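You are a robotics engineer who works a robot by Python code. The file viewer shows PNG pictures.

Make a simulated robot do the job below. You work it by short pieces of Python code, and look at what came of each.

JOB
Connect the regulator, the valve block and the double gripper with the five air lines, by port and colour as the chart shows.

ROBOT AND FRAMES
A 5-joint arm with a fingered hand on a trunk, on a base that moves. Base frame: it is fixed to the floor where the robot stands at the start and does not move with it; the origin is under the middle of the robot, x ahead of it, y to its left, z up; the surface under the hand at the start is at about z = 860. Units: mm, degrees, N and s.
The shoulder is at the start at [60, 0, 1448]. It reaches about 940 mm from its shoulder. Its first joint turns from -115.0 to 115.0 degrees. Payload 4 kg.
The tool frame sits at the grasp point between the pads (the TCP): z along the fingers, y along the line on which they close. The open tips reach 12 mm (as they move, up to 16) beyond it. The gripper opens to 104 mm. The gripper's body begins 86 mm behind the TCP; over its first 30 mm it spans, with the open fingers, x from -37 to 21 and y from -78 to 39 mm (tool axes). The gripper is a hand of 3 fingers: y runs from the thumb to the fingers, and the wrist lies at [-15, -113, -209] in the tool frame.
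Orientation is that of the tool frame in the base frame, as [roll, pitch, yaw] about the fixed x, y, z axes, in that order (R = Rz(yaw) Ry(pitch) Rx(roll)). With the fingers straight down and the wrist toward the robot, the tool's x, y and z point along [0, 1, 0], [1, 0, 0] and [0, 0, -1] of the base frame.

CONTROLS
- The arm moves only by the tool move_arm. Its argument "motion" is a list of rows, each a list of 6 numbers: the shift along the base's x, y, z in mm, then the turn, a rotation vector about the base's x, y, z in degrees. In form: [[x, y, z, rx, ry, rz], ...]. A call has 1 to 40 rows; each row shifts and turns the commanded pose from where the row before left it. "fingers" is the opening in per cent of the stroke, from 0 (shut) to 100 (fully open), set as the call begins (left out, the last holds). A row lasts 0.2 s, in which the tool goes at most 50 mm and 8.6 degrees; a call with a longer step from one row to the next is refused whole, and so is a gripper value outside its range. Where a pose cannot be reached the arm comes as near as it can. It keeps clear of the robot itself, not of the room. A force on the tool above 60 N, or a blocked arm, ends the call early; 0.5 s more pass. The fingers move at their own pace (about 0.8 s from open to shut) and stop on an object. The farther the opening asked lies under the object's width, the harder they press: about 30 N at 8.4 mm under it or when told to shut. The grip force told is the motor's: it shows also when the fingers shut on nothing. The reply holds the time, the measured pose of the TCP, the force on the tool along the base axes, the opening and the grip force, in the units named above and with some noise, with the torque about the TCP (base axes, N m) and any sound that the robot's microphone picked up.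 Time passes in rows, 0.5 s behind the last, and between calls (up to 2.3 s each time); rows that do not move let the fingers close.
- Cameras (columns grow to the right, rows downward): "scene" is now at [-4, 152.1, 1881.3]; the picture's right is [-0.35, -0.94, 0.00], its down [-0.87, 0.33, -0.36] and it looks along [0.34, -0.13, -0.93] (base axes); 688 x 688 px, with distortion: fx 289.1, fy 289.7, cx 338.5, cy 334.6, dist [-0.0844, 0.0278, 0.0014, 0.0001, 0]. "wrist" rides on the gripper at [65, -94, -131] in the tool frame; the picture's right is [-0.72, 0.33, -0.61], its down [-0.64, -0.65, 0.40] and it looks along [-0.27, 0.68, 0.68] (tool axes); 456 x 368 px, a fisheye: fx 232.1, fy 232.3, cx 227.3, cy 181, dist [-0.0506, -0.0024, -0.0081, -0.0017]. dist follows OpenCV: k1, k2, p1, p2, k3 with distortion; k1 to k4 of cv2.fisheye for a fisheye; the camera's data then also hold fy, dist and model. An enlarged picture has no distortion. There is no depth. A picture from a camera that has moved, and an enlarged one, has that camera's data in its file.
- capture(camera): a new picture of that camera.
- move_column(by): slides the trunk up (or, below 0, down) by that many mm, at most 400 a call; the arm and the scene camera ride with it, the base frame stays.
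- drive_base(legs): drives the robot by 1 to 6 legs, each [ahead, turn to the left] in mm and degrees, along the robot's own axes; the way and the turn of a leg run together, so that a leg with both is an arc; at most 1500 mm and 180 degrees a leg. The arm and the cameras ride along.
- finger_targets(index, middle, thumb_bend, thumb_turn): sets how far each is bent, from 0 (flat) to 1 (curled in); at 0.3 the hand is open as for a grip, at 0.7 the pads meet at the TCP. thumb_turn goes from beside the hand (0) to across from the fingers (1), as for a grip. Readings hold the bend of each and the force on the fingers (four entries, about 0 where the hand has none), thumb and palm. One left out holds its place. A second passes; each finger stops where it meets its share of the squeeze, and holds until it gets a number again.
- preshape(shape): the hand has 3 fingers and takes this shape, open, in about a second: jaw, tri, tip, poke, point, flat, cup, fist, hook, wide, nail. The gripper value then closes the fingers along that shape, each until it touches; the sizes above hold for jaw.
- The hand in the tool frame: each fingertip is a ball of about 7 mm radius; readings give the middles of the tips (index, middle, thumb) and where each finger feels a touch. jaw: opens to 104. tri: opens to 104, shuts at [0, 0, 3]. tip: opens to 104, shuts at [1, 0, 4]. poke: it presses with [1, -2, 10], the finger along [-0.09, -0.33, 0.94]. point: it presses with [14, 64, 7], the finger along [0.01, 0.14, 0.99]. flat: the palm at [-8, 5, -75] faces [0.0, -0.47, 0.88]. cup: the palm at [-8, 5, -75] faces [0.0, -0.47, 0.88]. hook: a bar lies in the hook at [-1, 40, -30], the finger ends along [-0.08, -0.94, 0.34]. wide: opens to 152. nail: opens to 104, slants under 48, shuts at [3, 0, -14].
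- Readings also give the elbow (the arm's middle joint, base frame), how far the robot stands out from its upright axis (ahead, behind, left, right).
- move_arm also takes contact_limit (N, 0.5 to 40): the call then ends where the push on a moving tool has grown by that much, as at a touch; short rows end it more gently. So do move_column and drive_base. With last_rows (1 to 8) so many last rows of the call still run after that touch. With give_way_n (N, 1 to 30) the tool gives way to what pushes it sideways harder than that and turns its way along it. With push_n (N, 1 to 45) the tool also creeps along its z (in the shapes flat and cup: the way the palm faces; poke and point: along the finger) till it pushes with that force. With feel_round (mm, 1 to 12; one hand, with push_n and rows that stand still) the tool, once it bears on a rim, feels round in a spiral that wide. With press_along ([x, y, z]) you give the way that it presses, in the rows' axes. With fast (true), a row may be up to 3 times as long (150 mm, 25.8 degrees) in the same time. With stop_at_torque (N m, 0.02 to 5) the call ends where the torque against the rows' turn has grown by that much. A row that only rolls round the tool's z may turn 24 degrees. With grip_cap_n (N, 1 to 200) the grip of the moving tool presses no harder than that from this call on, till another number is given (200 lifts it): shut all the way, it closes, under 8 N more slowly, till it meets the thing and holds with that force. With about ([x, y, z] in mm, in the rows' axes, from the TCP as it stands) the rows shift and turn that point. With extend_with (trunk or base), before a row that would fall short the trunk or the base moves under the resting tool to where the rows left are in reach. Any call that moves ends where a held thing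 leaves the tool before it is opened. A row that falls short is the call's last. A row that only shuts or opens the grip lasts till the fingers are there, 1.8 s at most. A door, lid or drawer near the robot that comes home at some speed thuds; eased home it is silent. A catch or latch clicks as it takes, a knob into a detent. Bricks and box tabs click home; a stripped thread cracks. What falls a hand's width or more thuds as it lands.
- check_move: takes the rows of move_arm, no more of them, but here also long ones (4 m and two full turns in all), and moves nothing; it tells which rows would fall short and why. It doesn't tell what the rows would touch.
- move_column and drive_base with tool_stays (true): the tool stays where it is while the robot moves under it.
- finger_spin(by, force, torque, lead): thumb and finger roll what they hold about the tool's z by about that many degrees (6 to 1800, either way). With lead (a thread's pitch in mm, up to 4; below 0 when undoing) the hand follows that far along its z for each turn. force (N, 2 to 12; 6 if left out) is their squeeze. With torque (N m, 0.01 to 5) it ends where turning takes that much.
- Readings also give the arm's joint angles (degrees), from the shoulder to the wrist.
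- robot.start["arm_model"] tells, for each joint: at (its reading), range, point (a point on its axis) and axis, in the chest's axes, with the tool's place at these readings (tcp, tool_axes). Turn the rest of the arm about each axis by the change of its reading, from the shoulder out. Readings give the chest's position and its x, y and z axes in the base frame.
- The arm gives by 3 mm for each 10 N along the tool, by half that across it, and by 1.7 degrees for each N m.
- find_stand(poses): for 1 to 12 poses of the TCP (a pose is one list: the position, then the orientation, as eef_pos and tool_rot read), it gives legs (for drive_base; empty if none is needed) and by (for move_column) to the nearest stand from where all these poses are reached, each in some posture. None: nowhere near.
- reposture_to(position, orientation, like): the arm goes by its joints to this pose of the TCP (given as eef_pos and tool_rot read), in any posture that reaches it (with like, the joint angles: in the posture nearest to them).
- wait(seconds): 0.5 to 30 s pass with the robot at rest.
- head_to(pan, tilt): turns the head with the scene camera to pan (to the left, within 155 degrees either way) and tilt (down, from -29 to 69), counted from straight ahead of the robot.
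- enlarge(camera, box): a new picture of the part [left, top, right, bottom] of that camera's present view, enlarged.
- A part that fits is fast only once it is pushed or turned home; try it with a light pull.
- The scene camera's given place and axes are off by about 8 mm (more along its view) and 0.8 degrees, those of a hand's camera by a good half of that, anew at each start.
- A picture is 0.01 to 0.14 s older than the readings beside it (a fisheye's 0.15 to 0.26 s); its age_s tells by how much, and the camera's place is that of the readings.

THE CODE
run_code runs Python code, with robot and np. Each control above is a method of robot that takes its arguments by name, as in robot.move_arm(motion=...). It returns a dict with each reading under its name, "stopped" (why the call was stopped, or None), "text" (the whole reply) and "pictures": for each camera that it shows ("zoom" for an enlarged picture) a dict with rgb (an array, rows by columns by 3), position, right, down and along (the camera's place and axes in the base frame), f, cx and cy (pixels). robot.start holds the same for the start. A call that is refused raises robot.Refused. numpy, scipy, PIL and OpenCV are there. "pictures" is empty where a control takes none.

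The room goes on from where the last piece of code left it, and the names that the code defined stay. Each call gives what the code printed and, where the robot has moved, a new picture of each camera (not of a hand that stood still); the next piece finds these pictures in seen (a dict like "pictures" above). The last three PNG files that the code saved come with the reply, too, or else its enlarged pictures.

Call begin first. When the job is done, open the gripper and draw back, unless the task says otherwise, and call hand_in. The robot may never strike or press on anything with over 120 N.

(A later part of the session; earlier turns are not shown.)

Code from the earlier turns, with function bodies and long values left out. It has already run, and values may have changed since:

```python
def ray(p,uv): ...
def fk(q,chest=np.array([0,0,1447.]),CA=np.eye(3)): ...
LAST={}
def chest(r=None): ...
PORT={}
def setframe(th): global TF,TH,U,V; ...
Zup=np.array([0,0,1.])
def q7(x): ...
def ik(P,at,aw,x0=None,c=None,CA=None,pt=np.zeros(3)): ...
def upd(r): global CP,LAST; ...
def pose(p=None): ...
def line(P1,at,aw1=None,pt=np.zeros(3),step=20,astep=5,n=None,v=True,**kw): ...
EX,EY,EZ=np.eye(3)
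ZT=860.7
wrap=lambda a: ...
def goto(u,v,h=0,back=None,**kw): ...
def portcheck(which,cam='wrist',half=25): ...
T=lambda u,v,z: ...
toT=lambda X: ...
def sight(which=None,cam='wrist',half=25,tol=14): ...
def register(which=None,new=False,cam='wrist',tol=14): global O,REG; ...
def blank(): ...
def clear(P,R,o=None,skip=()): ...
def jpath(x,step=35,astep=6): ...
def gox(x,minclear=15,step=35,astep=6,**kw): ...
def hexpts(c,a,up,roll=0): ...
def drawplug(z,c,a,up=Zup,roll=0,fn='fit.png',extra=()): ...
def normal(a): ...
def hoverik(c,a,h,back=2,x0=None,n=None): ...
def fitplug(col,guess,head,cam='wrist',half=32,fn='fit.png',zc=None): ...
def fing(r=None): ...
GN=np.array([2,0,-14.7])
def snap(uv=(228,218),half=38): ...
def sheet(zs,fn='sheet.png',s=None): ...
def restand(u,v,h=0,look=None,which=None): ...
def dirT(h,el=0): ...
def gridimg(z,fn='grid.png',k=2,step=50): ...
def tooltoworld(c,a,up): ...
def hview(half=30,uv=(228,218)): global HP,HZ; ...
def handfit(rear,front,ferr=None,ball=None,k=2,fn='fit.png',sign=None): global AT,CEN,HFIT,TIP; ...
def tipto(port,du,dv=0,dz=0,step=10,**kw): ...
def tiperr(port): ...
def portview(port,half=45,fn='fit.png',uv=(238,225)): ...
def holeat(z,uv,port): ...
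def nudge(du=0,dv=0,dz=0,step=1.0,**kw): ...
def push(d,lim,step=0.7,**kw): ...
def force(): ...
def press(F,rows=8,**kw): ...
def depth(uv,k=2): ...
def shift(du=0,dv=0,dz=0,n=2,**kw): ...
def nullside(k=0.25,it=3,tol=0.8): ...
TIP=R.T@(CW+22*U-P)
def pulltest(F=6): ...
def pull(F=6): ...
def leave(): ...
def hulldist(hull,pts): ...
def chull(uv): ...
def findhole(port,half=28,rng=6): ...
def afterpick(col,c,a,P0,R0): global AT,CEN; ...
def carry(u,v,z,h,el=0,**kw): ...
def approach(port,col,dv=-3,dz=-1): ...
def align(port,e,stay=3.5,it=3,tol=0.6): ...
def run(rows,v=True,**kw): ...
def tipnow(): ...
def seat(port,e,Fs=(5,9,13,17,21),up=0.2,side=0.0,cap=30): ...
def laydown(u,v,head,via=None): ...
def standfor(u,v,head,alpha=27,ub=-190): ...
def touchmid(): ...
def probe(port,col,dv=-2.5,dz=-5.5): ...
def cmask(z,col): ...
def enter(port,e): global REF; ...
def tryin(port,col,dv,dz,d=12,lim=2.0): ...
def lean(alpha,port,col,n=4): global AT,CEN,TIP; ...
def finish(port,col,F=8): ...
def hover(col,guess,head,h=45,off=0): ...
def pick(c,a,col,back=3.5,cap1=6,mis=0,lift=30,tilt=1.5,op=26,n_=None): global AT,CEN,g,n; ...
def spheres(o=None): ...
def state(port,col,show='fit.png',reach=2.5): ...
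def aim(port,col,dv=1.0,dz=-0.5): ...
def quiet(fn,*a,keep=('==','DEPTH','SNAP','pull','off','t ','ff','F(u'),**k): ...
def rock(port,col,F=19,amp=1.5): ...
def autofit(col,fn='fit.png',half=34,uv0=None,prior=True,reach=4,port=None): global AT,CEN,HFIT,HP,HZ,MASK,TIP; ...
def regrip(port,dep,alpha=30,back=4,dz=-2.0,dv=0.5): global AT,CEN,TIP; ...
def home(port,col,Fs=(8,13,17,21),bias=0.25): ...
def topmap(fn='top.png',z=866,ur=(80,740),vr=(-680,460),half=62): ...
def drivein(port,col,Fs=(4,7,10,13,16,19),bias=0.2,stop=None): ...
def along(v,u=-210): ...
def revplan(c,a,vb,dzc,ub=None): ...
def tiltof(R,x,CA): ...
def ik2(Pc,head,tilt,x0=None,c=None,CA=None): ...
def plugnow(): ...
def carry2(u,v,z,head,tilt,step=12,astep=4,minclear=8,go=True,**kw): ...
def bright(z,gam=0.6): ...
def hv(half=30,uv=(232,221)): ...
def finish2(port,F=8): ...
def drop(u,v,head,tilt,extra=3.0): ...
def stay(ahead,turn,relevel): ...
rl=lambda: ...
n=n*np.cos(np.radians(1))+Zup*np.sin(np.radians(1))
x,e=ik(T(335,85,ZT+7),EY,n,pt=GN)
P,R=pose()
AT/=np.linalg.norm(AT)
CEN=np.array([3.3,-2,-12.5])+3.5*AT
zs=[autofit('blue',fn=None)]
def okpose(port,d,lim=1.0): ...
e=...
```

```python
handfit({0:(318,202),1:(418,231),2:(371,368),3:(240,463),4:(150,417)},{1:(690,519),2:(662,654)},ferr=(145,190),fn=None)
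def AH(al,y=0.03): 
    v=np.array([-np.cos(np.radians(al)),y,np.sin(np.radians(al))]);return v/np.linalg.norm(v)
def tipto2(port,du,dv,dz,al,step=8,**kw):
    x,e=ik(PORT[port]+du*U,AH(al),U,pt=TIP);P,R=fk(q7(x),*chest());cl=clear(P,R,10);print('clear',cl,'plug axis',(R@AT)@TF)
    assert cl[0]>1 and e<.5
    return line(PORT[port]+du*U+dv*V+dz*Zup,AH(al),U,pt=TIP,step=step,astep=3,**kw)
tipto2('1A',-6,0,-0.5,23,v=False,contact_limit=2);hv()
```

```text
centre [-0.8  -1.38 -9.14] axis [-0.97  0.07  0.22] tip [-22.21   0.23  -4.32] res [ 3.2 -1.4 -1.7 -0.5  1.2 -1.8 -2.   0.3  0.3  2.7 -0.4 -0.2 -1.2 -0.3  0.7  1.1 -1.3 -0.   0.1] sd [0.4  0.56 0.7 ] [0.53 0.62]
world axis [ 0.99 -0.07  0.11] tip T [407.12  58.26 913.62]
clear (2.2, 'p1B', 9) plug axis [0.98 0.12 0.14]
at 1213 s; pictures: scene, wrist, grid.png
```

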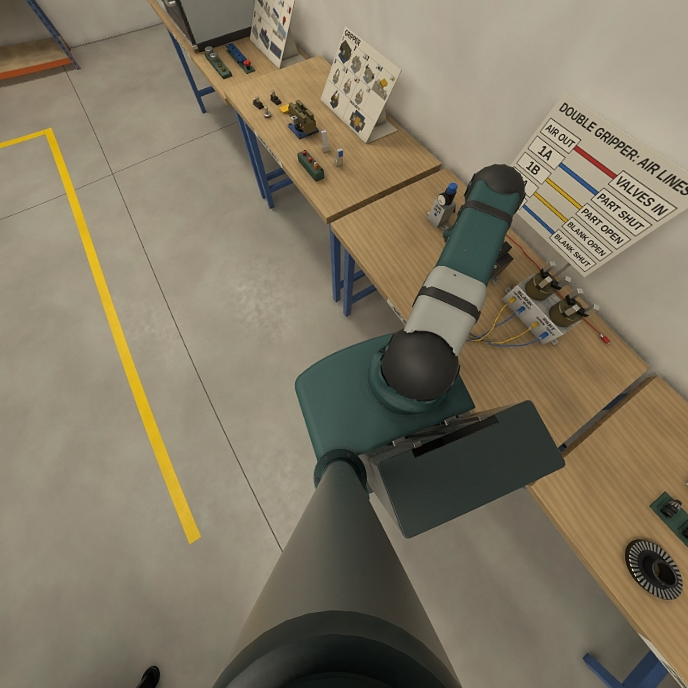

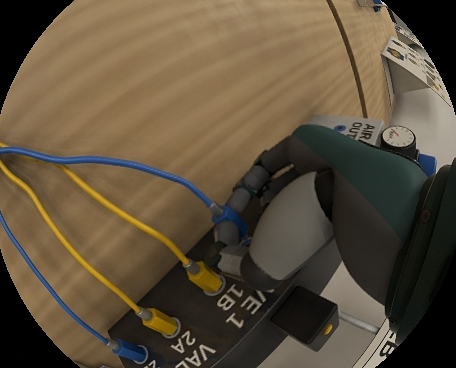

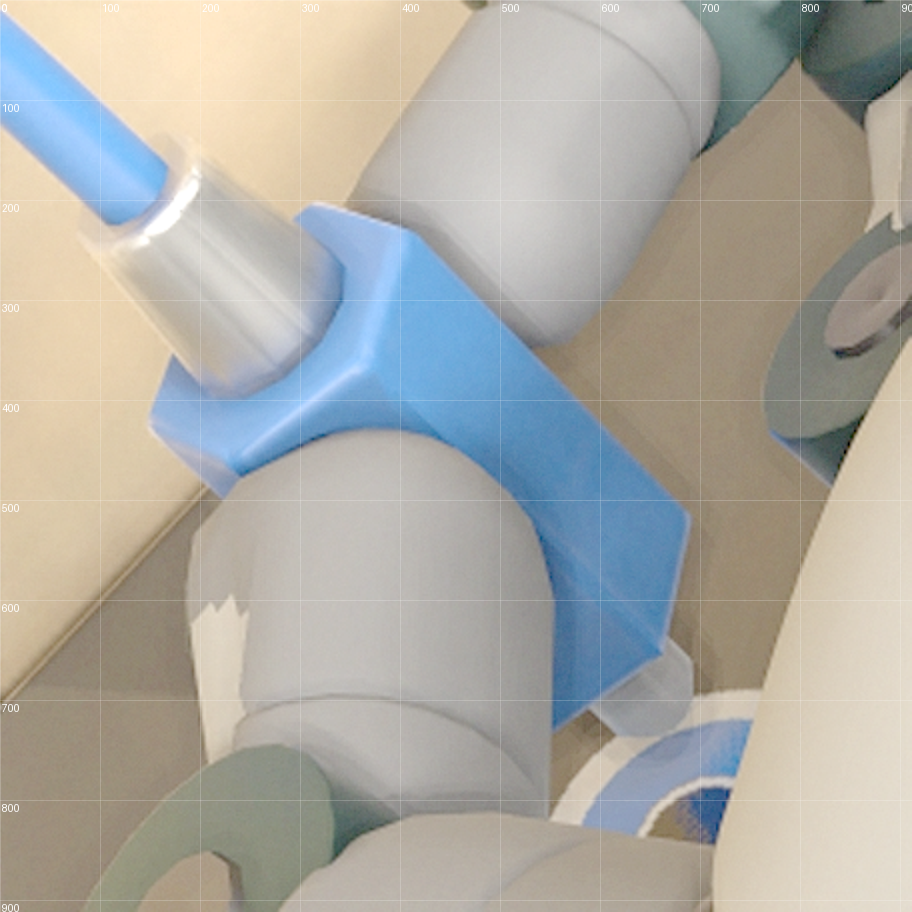

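```python
handfit({0:(313,202),1:(412,230),2:(366,368),3:(234,465),4:(149,421)},{1:(691,516),2:(662,652)},ferr=(139,193),fn=None)
e,I,b=findhole('1A',rng=5);I.save('fit2.png')
d=ray(HZ,(np.array((712,833))+.5)/2-.5);o=HZ['position'];X=o+d*((PORT['1A']-o)@U)/(d@U);P,R=pose();e2=(X-(P+R@TIP))@TF;print('manual hole',toT(X),e2)
shift(0,e2[1],e2[2],n=2,v=False)
r=push(12,2.0,step=0.7,v=False);force();hv();print(tipnow())
```

```text
centre [-0.72 -1.39 -9.11] axis [-0.98  0.08  0.21] tip [-22.19   0.32  -4.59] res [ 3.5 -1.  -1.5 -0.   0.9 -1.7 -1.   0.2 -0.5  2.  -0.7 -0.1 -0.8 -0.5  0.3  1.  -1.4  0.   0. ] sd [0.4  0.56 0.7 ] [0.53 0.63]
world axis [0.98 0.13 0.15] tip T [451.52  58.02 909.97]
hole-model [-2.1  0.5] score 15.6 hole-tip [ 5.98 -2.94  1.4 ]
manual hole [457.5   55.4  911.56] [ 5.98 -2.62  1.59]
t 1217.8 T [442.14  50.73 899.11] F [-0.84  0.34 -0.6 ] open 9.0 grip 5.1 STOP stopped in row 18: the force on the tool changed by as much as was ask
F(u,v,z) [-0.72  0.43 -1.32] ff [6.1, 0.0, 0.0, 0.0, 4.6, 0.1]
[460.83  55.98 911.97]
at 1219 s; pictures: scene, wrist, fit2.png, grid.png
```

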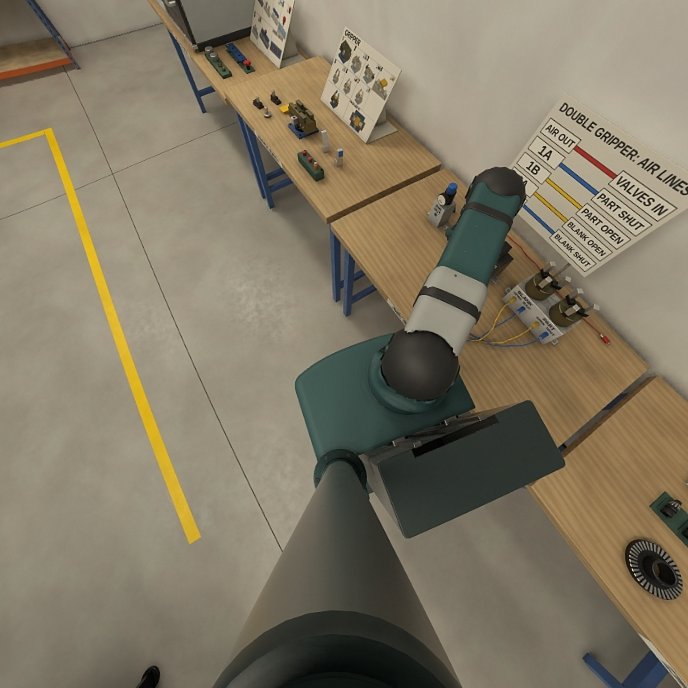

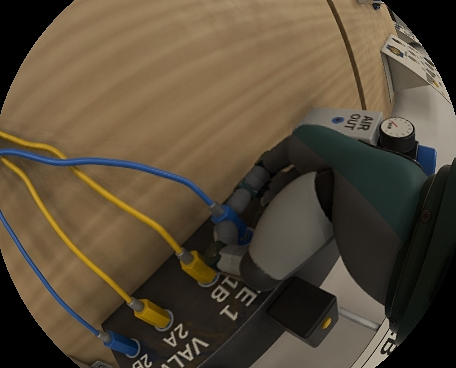

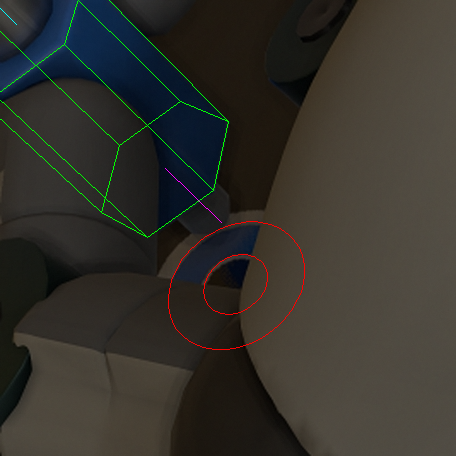

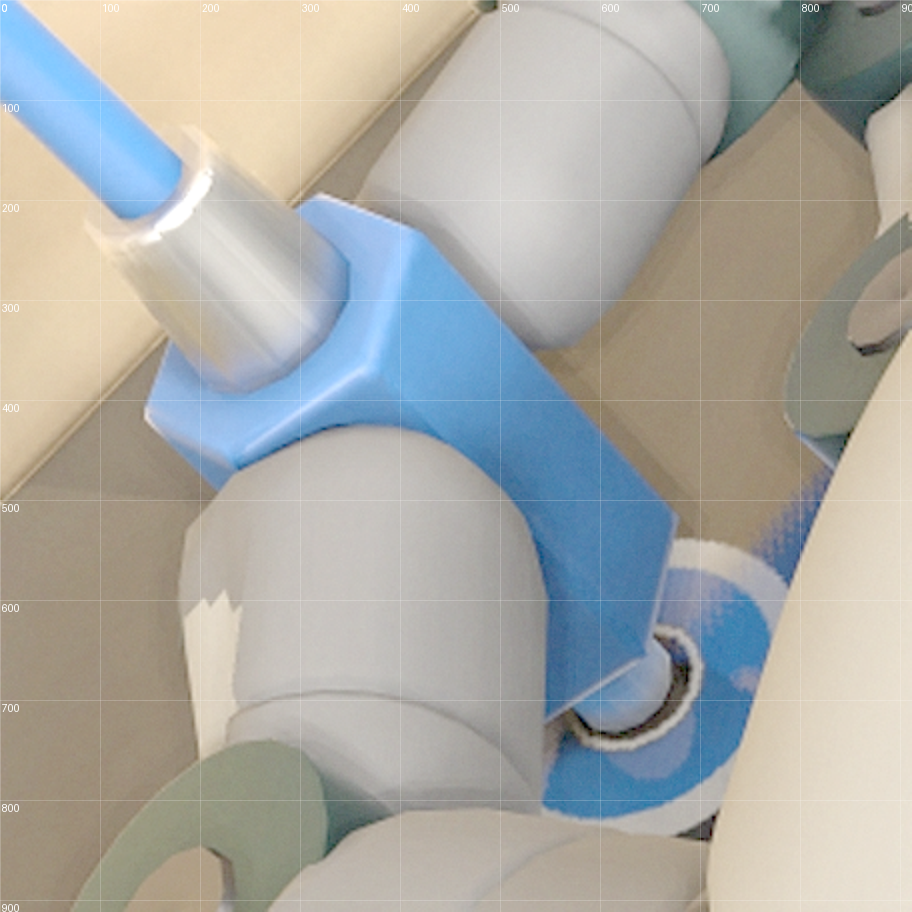

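```python
handfit({0:(321,193),1:(423,231),2:(371,368),3:(229,464),4:(144,413)},{1:(679,516),2:(645,654)},ferr=(146,185),fn=None);depth((633,685))
for i in range(2):
    shift(0.4,1.3,1.7,n=2,v=False);force()
hv()
```

```text
centre [-0.1  -1.66 -9.42] axis [-0.96  0.09  0.26] tip [-21.27   0.28  -3.75] res [ 1.6 -0.9 -3.5 -0.3  0.4  0.2  0.7 -0.9 -0.1 -0.2 -0.4  0.5  0.3  0.1  1.1  1.3 -1.9  0.  -0.1] sd [0.41 0.57 0.72] [0.52 0.6 ]
world axis [0.99 0.11 0.1 ] tip T [459.32  55.62 910.89]
stem depth 2.3 miss [-0.01  0.06  0.01] hole T [457.04  55.42 910.68]
F(u,v,z) [-1.66  0.33 -2.03] ff [8.4, 0.0, 0.0, 0.0, 7.2, 0.0]
F(u,v,z) [-2.2  -1.02 -1.94] ff [9.0, 0.0, 0.0, 0.0, 8.3, 0.1]
at 1223 s; pictures: scene, wrist, grid.png
```

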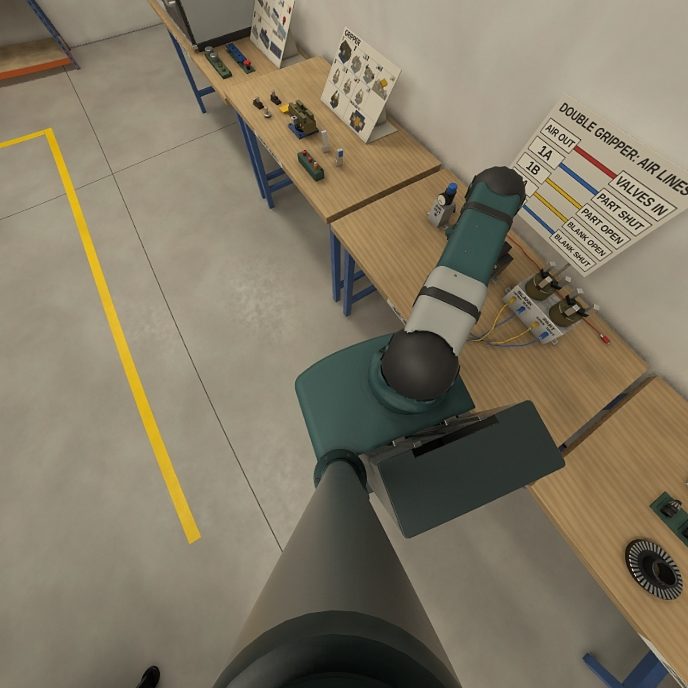

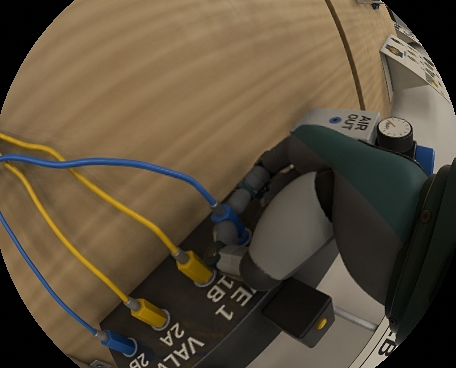

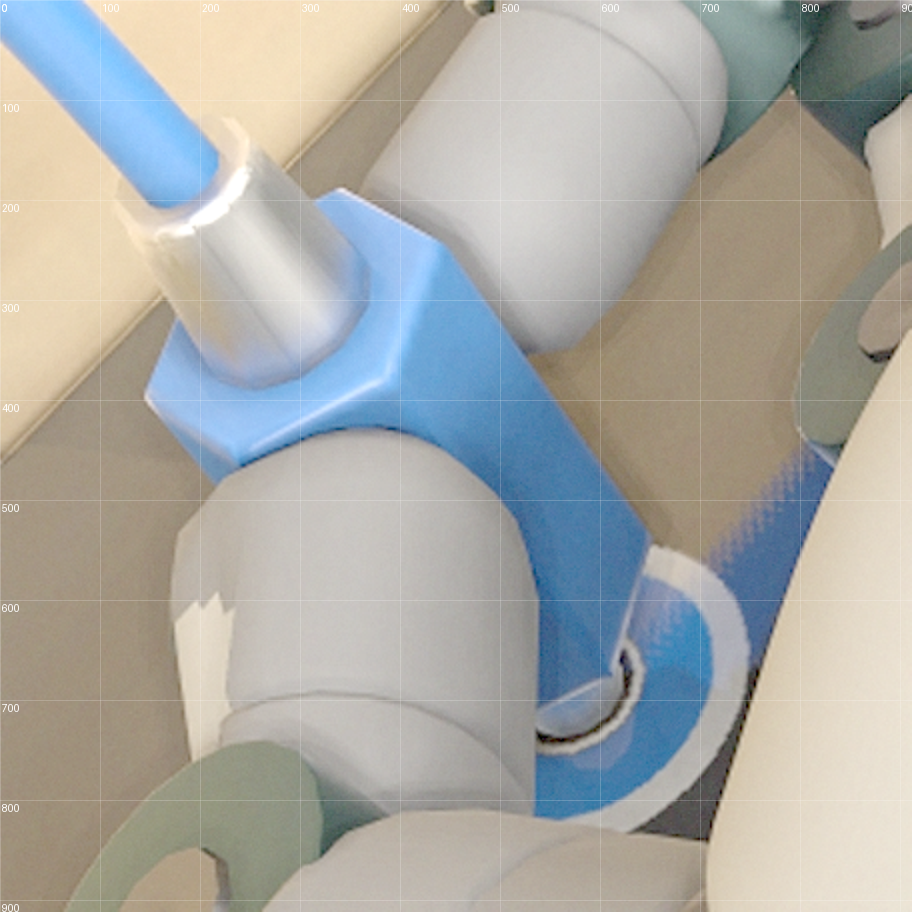

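```python
handfit({0:(341,187),1:(441,242),2:(388,379),3:(233,457),4:(144,397)},{1:(654,539),2:(610,674)},ferr=(182,178));depth((576,691))
okpose('1A',9)
```

```text
centre [ 0.01 -1.57 -8.56] axis [-0.93  0.07  0.36] tip [-20.43  -0.01  -0.56] res [ 0.8  0.9 -1.4  0.2 -0.3  0.3  1.1  0.2  0.6 -1.4 -1.1 -0.2  0.8  0.1 -0.4 -0.2 -1.6 -0.  -0.2] sd [0.42 0.59 0.74] [0.52 0.56]
world axis [1.   0.05 0.01] tip T [462.1   56.38 909.76]
stem depth 2.8 miss [ 0.01 -0.12 -0.04] hole T [459.32  56.13 909.7 ]
depth 9 q [ 48.  77.  65.  16. -68.] 0.01 clear (-1.7, 'valve', 6)
at 1223 s; pictures: fit.png
```

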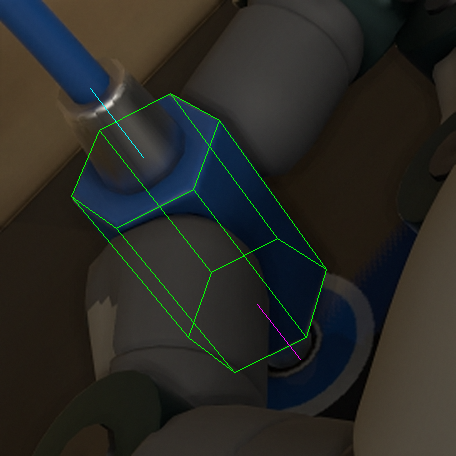

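```python
def lean2(alpha,y=0.04,n=5,fwd=0.3):
    global AT,TIP,CEN
    P,R=pose();tm=touchmid();pv=CEN+((tm-CEN)@AT)*AT;A2=AH(alpha,y)
    X=P+R@pv;tipw=P+R@TIP;L=np.linalg.norm(tipw-X);X2=tipw-(L-fwd)*U
    r=line(X2,A2,U,pt=pv,n=n,v=False,grip_cap_n=8)
    P,R=pose();AT=R.T@U;CEN=pv+(L-22)*AT;TIP=CEN+22*AT;force()
lean2(28);hv()
```

```text
F(u,v,z) [-1.56 -0.88 -0.54] ff [3.8, 0.1, 0.0, 0.0, 5.2, 0.0]
at 1225 s; pictures: scene, wrist, grid.png
```

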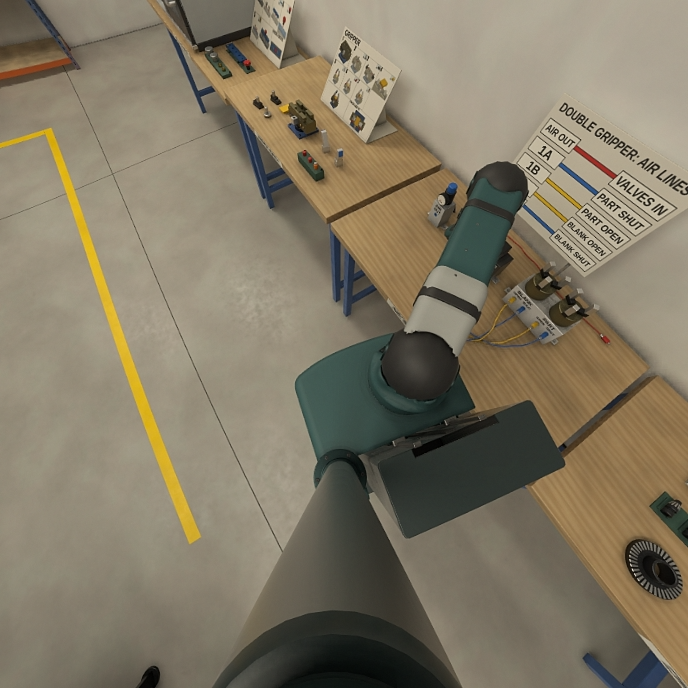

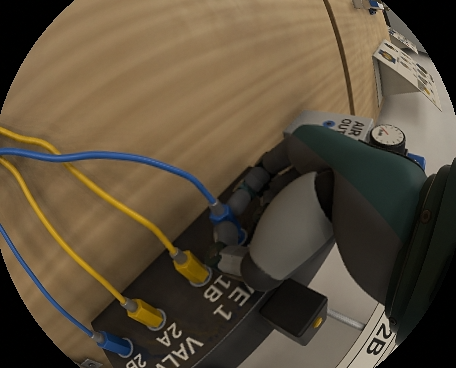

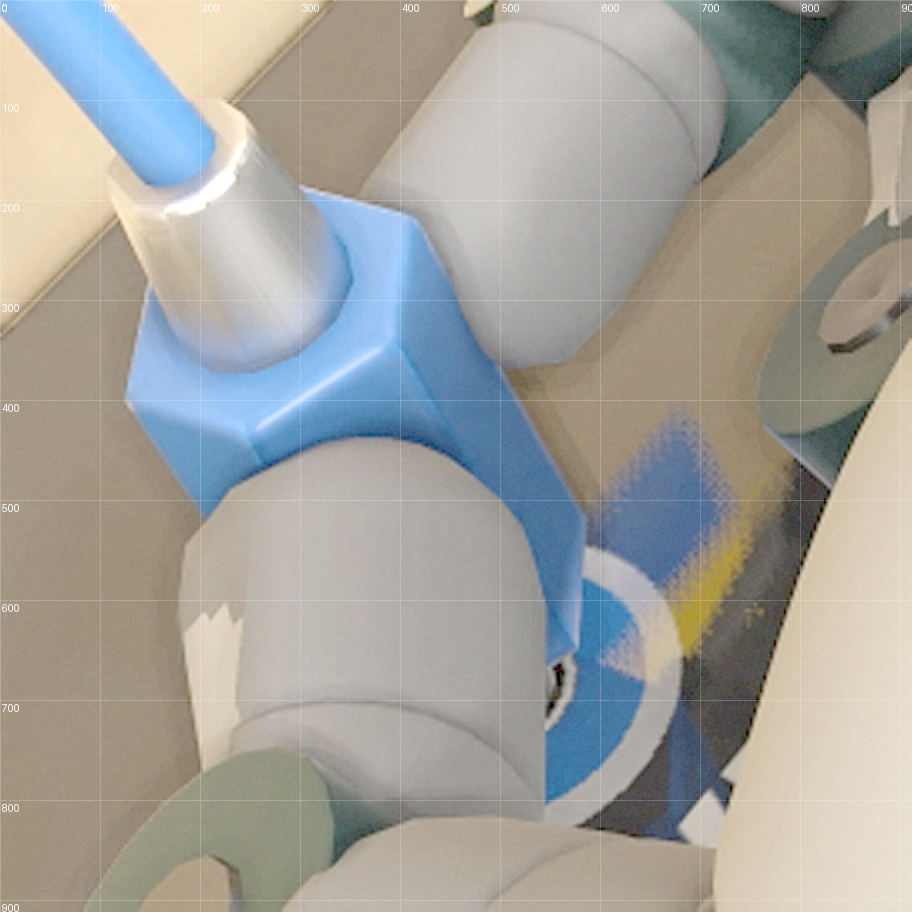

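```python
handfit({1:(413,214),2:(395,342),3:(251,433),4:(126,401)},{1:(586,516),2:(577,650)},ferr=(178,156));depth((512,688))
okpose('1A',9);fing()
```

```text
centre [ 1.23 -1.42 -6.8 ] axis [-0.9   0.04  0.44] tip [-18.49  -0.51   2.92] res [-0.9  0.1  0.8 -0.7 -0.8  1.4  0.5 -1.9 -0.3  1.8  0.6 -1.7  0.2  0.9 -1.   0.   0.1] sd [0.48 0.67 0.86] [0.53 0.55]
world axis [1.   0.01 0.03] tip T [461.3   55.79 910.22]
stem depth 2.9 miss [-0.    0.15  0.06] hole T [458.4  55.9 910.2]
depth 9 q [ 48.  76.  69.  10. -72.] 0.01 clear (2.0, 'valve', 6)
   ff [3.8, 0.0, 0.1, 0.1, 5.1, 0.0] tips [[4.0, 10.1, -13.0], [-8.9, -2.1, -54.8], [3.5, -14.1, -13.0]] touch [[0.9, 4.5, -8.5], None, [0.8, -8.9, -7.4]] bend [0.74, 0.98, 0.5, 1.0]
at 1225 s; pictures: fit.png
```

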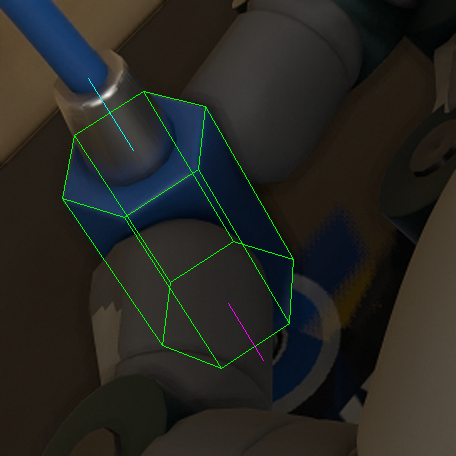

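```python
R=pose()[1];d_=U+0.12*R[:,2]-0.08*R[:,1];d_/=np.linalg.norm(d_);print(d_@TF)
for F in (3,5):
    r=run([[0]*6]*6,push_n=F,press_along=d_.tolist(),grip_cap_n=7,v=False)
    print('== F',F,'f',np.array(r['contact_force'])@TF,'tip',tipnow());fing()
hv()
```

```text
[ 0.99 -0.11 -0.06]
== F 3 f [-3.59  0.17  0.2 ] tip [461.67  55.17 910.19]
   ff [7.0, 0.0, 0.0, 0.0, 8.1, 0.0] tips [[3.4, 10.3, -14.3], [-8.6, -2.0, -57.3], [3.0, -13.1, -15.1]] touch [[1.6, 4.8, -9.7], None, [0.3, -9.3, -7.2]] bend [0.75, 1.0, 0.5, 1.0]
== F 5 f [-3.28 -0.96  0.1 ] tip [463.83  54.55 909.81]
   ff [7.4, 0.0, 0.1, 0.1, 7.5, 0.0] tips [[3.4, 10.3, -14.3], [-8.6, -2.0, -57.3], [2.2, -14.8, -14.2]] touch [[-0.5, 5.2, -9.4], None, [1.6, -9.1, -8.0]] bend [0.75, 1.0, 0.5, 1.0]
at 1229 s; pictures: scene, wrist, grid.png
```

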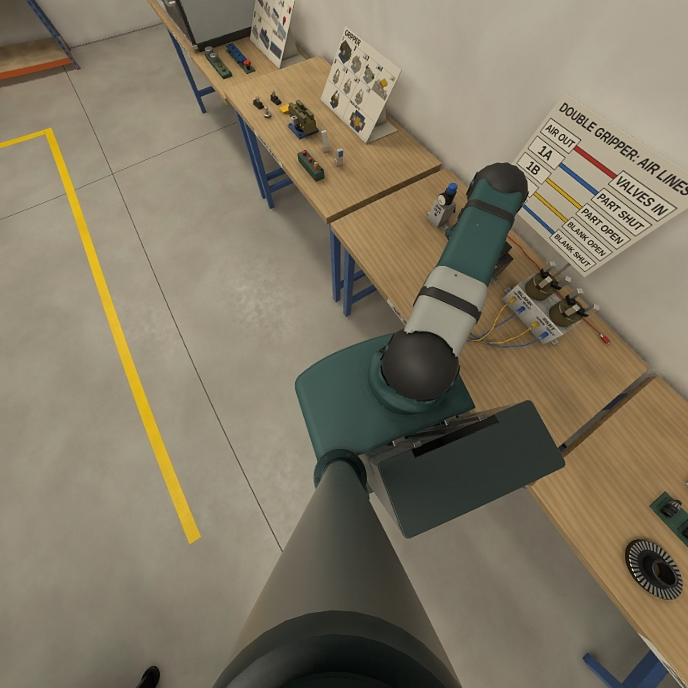

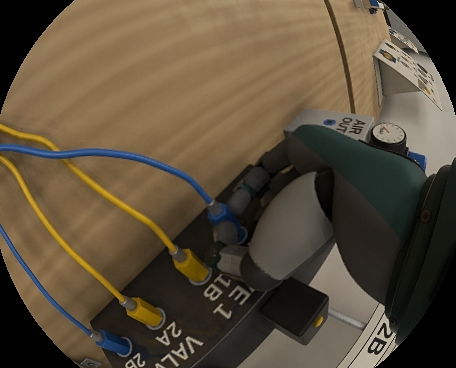

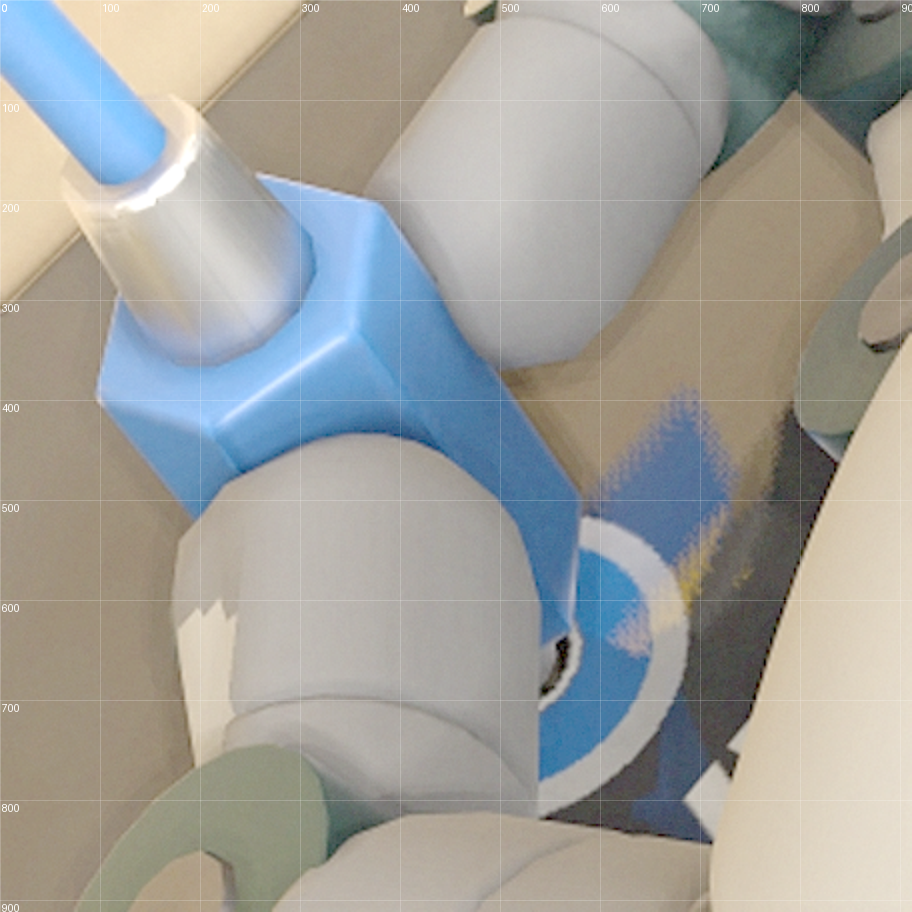

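```python
handfit({1:(379,204),2:(354,333),3:(213,429),4:(96,399)},{1:(582,497),2:(570,629)},ferr=(132,153));depth((516,658))
```

```text
centre [ 2.27 -1.33 -6.59] axis [-0.92  0.07  0.39] tip [-17.96   0.19   1.92] res [-1.4 -0.5  1.3 -0.6 -0.4  1.1  0.9 -2.5 -0.2  1.1  0.3 -0.3 -0.4  1.6 -0.8  0.1  0.1] sd [0.47 0.66 0.86] [0.54 0.59]
world axis [1.   0.06 0.07] tip T [462.59  56.13 910.07]
stem depth 3.5 miss [-0.03  0.37  0.12] hole T [459.08  56.28 909.94]
at 1229 s; pictures: fit.png
```

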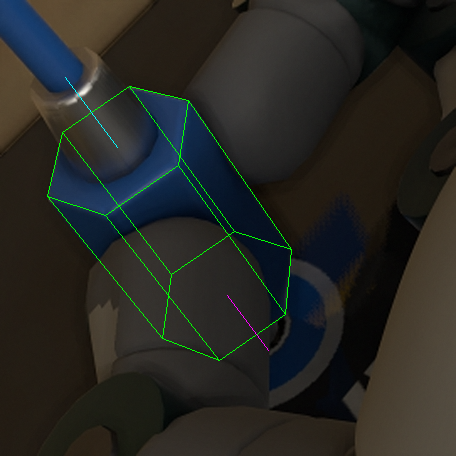

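```python
c_,a_,up_=HFIT;s_=np.cross(a_,up_)
H=hexpts(c_,a_,up_);print(H.round(1))
for t in LAST['touch']:
    if t: 
        d=np.array(t)-c_;ax=d@a_;rad=d-ax*a_;print('touch ax',round(ax,1),'rad',rad.round(1),np.linalg.norm(rad).round(1))
for k in range(6):
    nn=np.cos(k*np.pi/3)*up_+np.sin(k*np.pi/3)*s_;print('flat',nn.round(2))
```

```text
[[ -7.5   7.2  -0.7]
 [-10.5   4.8  -7.6]
 [-11.7  -3.   -8.9]
 [ -9.7  -8.3  -3.3]
 [ -6.6  -5.8   3.6]
 [ -5.5   2.    4.8]
 [ 14.2   5.6  -9.9]
 [ 11.2   3.1 -16.8]
 [ 10.   -4.6 -18. ]
 [ 12.   -9.9 -12.4]
 [ 15.1  -7.4  -5.6]
 [ 16.2   0.3  -4.3]]
touch ax 1.2 rad [-0.7  5.9 -2.8] 6.6
touch ax 1.7 rad [-1. -8. -1.] 8.1
flat [-0.37  0.2  -0.91]
flat [-0.31 -0.74 -0.59]
flat [ 0.06 -0.95  0.31]
flat [ 0.37 -0.2   0.91]
flat [0.31 0.74 0.59]
flat [-0.06  0.95 -0.31]
at 1229 s; pictures: none, as the robot has not moved
```

```python
shift(0,1.2,1.6,n=2,v=False);force()
R=pose()[1];d_=U+0.05*Zup;d_/=np.linalg.norm(d_)
r=run([[0]*6]*6,push_n=7,press_along=d_.tolist(),grip_cap_n=10,v=False)
print('f',np.array(r['contact_force'])@TF,'tip',tipnow());fing()
hv()
```

```text
F(u,v,z) [-3.56 -0.81 -0.8 ] ff [6.7, 0.0, 0.0, 0.0, 8.7, 0.0]
f [-4.48 -0.41  1.3 ] tip [464.2   57.69 912.49]
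   ff [10.0, 0.0, 0.0, 0.0, 10.8, 0.0] tips [[3.6, 10.0, -12.8], [-8.6, -2.0, -57.3], [3.5, -12.6, -15.4]] touch [[2.2, 5.2, -8.4], None, [1.2, -8.7, -7.5]] bend [0.74, 1.0, 0.5, 1.0]
at 1232 s; pictures: scene, wrist, grid.png
```

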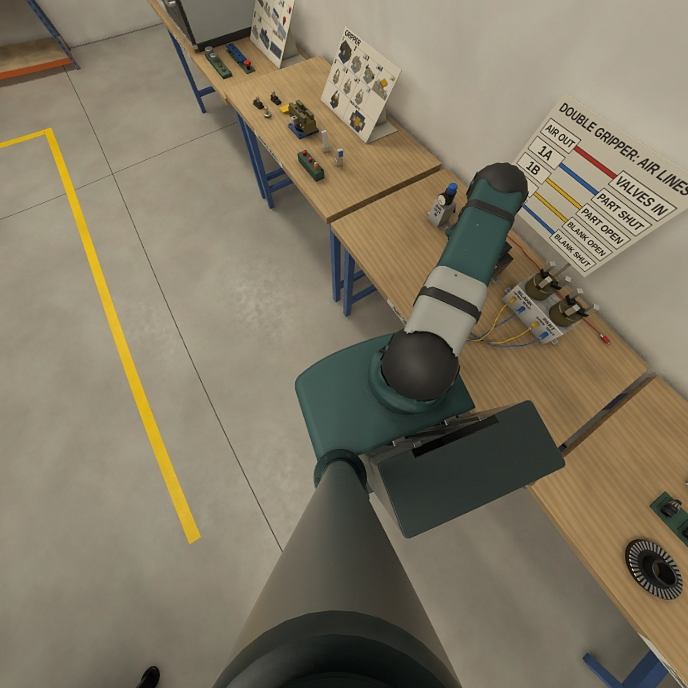

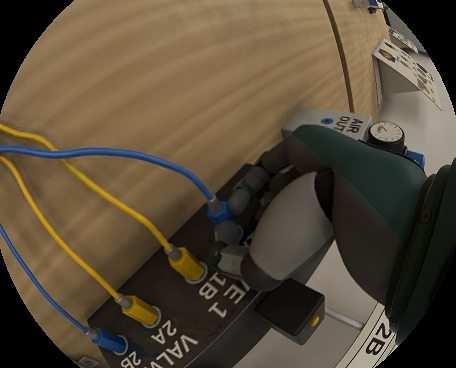

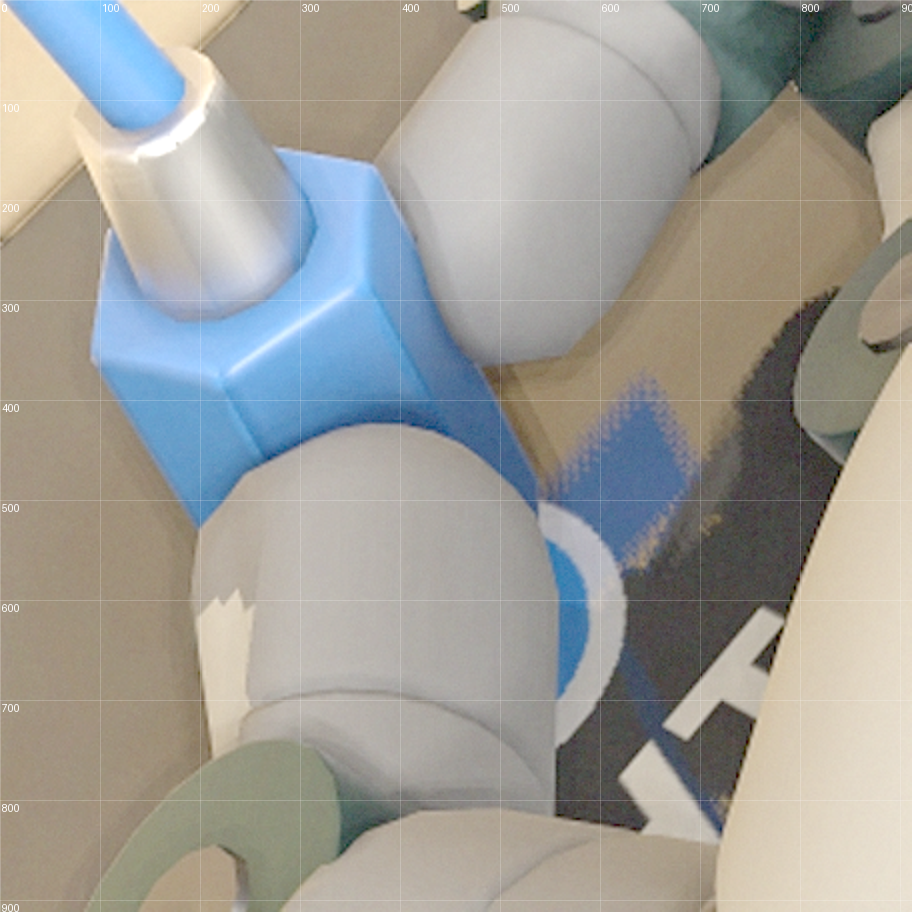

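```python
handfit({1:(375,165),2:(367,287),3:(224,376),4:(91,357),5:(107,230)},{1:(538,485)},ferr=(146,100));depth((454,647))
```

```text
centre [ 4.32 -1.4  -7.1 ] axis [-0.89  0.01  0.46] tip [-15.19  -1.17   3.08] res [-0.7 -0.5  0.4 -1.9 -0.9  2.6  0.3 -2.6  0.5  1.3 -0.1  0.1  0.6  0.8 -0.8 -0.1 -0.2] sd [0.4  0.64 0.81] [0.53 0.54]
world axis [ 1.   -0.02  0.02] tip T [462.05  55.87 911.25]
stem depth 4.1 miss [0.   0.13 0.06] hole T [457.97  56.1  911.23]
at 1232 s; pictures: fit.png
```

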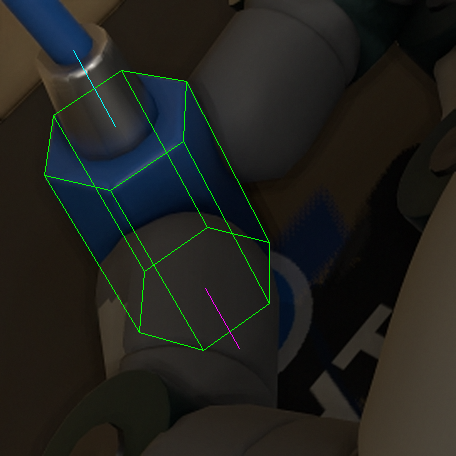

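```python
okpose('1A',5.5)
d_=U+0.03*Zup;d_/=np.linalg.norm(d_)
r=run([[0]*6]*5,push_n=8,press_along=d_.tolist(),grip_cap_n=16,v=False)
print('f',np.array(r['contact_force'])@TF,'tip',tipnow());fing()
hv()
```

```text
depth 5.5 q [ 48.  76.  69.  10. -74.] 0.01 clear (4.4, 'valve', 6)
f [-7.16 -1.12  0.7 ] tip [462.73  55.37 910.79]
   ff [14.5, 0.0, 0.0, 0.0, 15.6, 0.0] tips [[3.6, 10.4, -13.1], [-8.6, -2.0, -57.3], [2.9, -13.9, -15.4]] touch [[1.8, 4.8, -7.8], None, [0.7, -8.9, -8.0]] bend [0.74, 1.0, 0.5, 1.0]
at 1234 s; pictures: scene, wrist, grid.png
```

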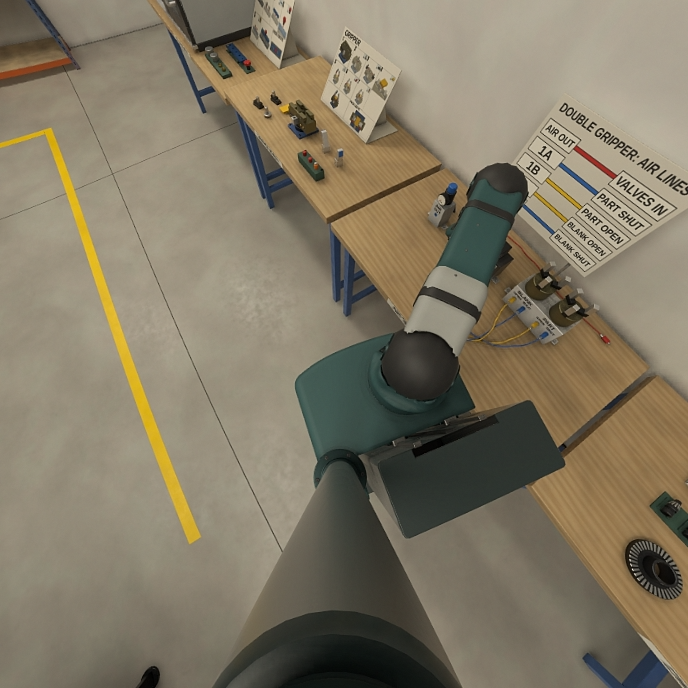

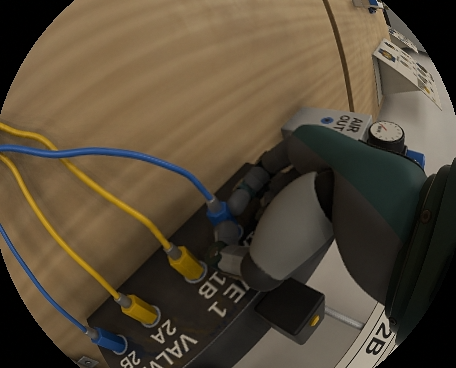

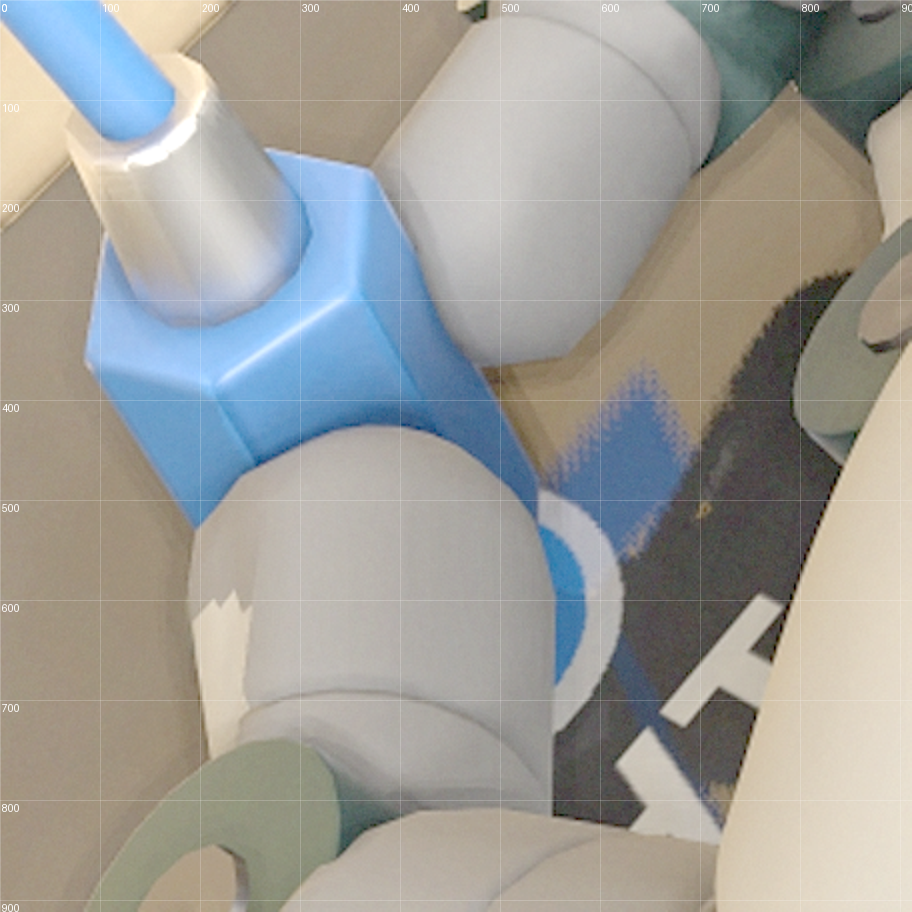

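```python
d_=U+0.05*Zup;d_/=np.linalg.norm(d_);zs=[]
for F,cp in ((10,22),(12.5,27)):
    r=run([[0]*6]*5,push_n=F,press_along=d_.tolist(),grip_cap_n=cp,v=False)
    print('f',np.array(r['contact_force'])@TF,'tip',tipnow());fing()
    if r['finger forces'][0]<5 or 'snap' in r['text']: break
hv()
```

```text
f [-9.12 -0.68  0.7 ] tip [464.79  54.84 910.61]
   ff [19.7, 0.1, 0.1, 0.0, 20.3, 0.0] tips [[3.0, 8.9, -14.3], [-8.6, -2.0, -57.3], [3.5, -14.2, -14.2]] touch [[3.3, 5.1, -7.6], None, [2.5, -8.2, -6.9]] bend [0.75, 1.0, 0.5, 1.0]
f [-10.17   0.76   1.8 ] tip [465.91  55.96 911.36]
   ff [24.1, 0.1, 0.0, 0.0, 24.3, 0.1] tips [[3.0, 8.9, -14.3], [-8.6, -2.0, -57.3], [3.5, -14.2, -14.2]] touch [[4.9, 5.0, -7.9], None, [5.2, -10.2, -6.0]] bend [0.75, 1.0, 0.5, 1.0]
at 1237 s; pictures: scene, wrist, grid.png
```

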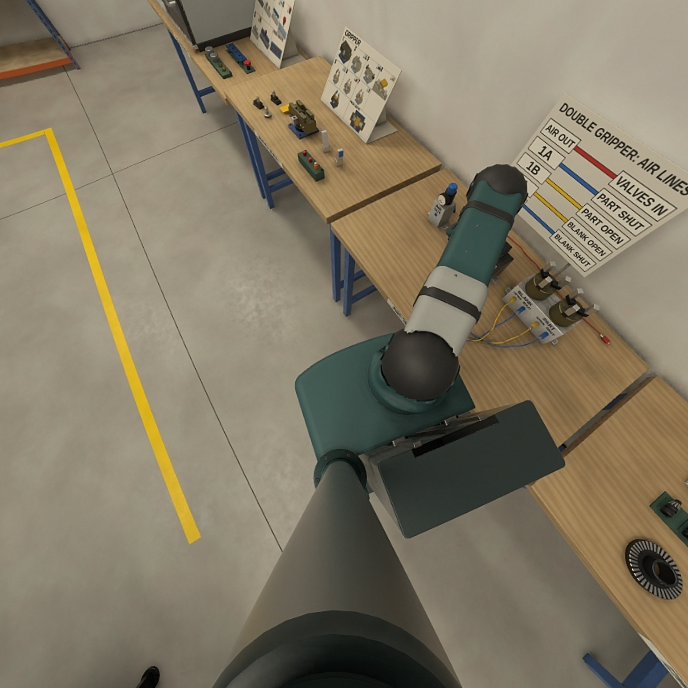

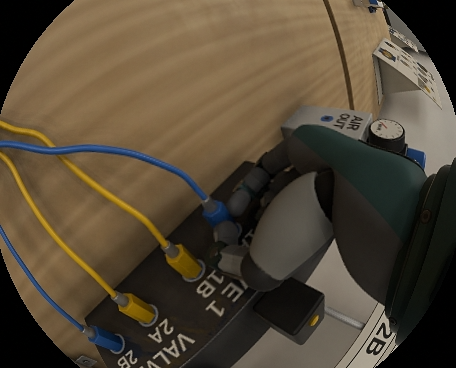

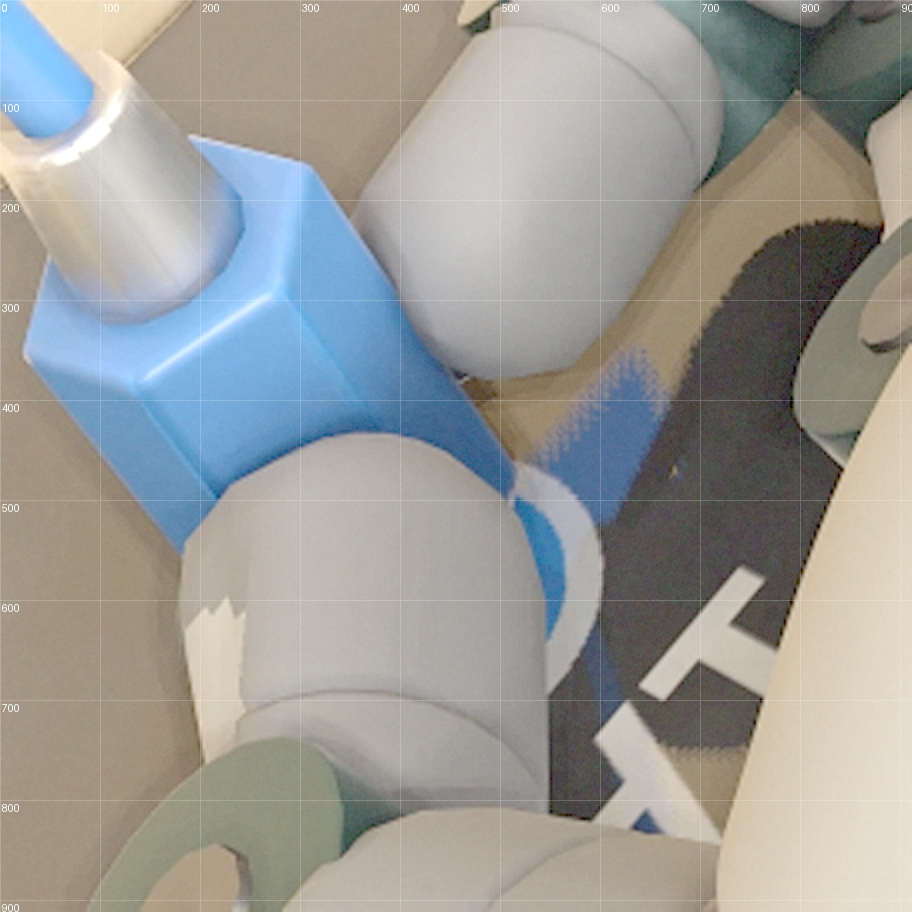

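```python
handfit({1:(311,165),2:(284,289),3:(141,387),4:(24,356)},{1:(516,464)},ferr=(62,108),fn=None);depth((432,606))
run([[0]*6]*4,fingers=22,v=False);force();hv(34,(228,221))
```

```text
centre [ 6.1  -1.62 -5.8 ] axis [-0.92  0.06  0.39] tip [-14.07  -0.26   2.88] res [-1.3 -1.4  1.   0.2 -0.4  0.5  1.5 -1.9 -0.2  0.9 -0.6  1.6 -0.8  0.1  0.1] sd [0.45 0.7  0.9 ] [0.58 0.67]
world axis [1.   0.05 0.06] tip T [465.79  56.69 911.31]
stem depth 5.3 miss [-0.02  0.31  0.1 ] hole T [460.44  56.71 911.07]
F(u,v,z) [-0.21 -0.31 -0.09] ff [0.1, 0.0, 0.0, 0.1, 0.0, 0.0]
at 1241 s; pictures: scene, wrist, grid.png
```

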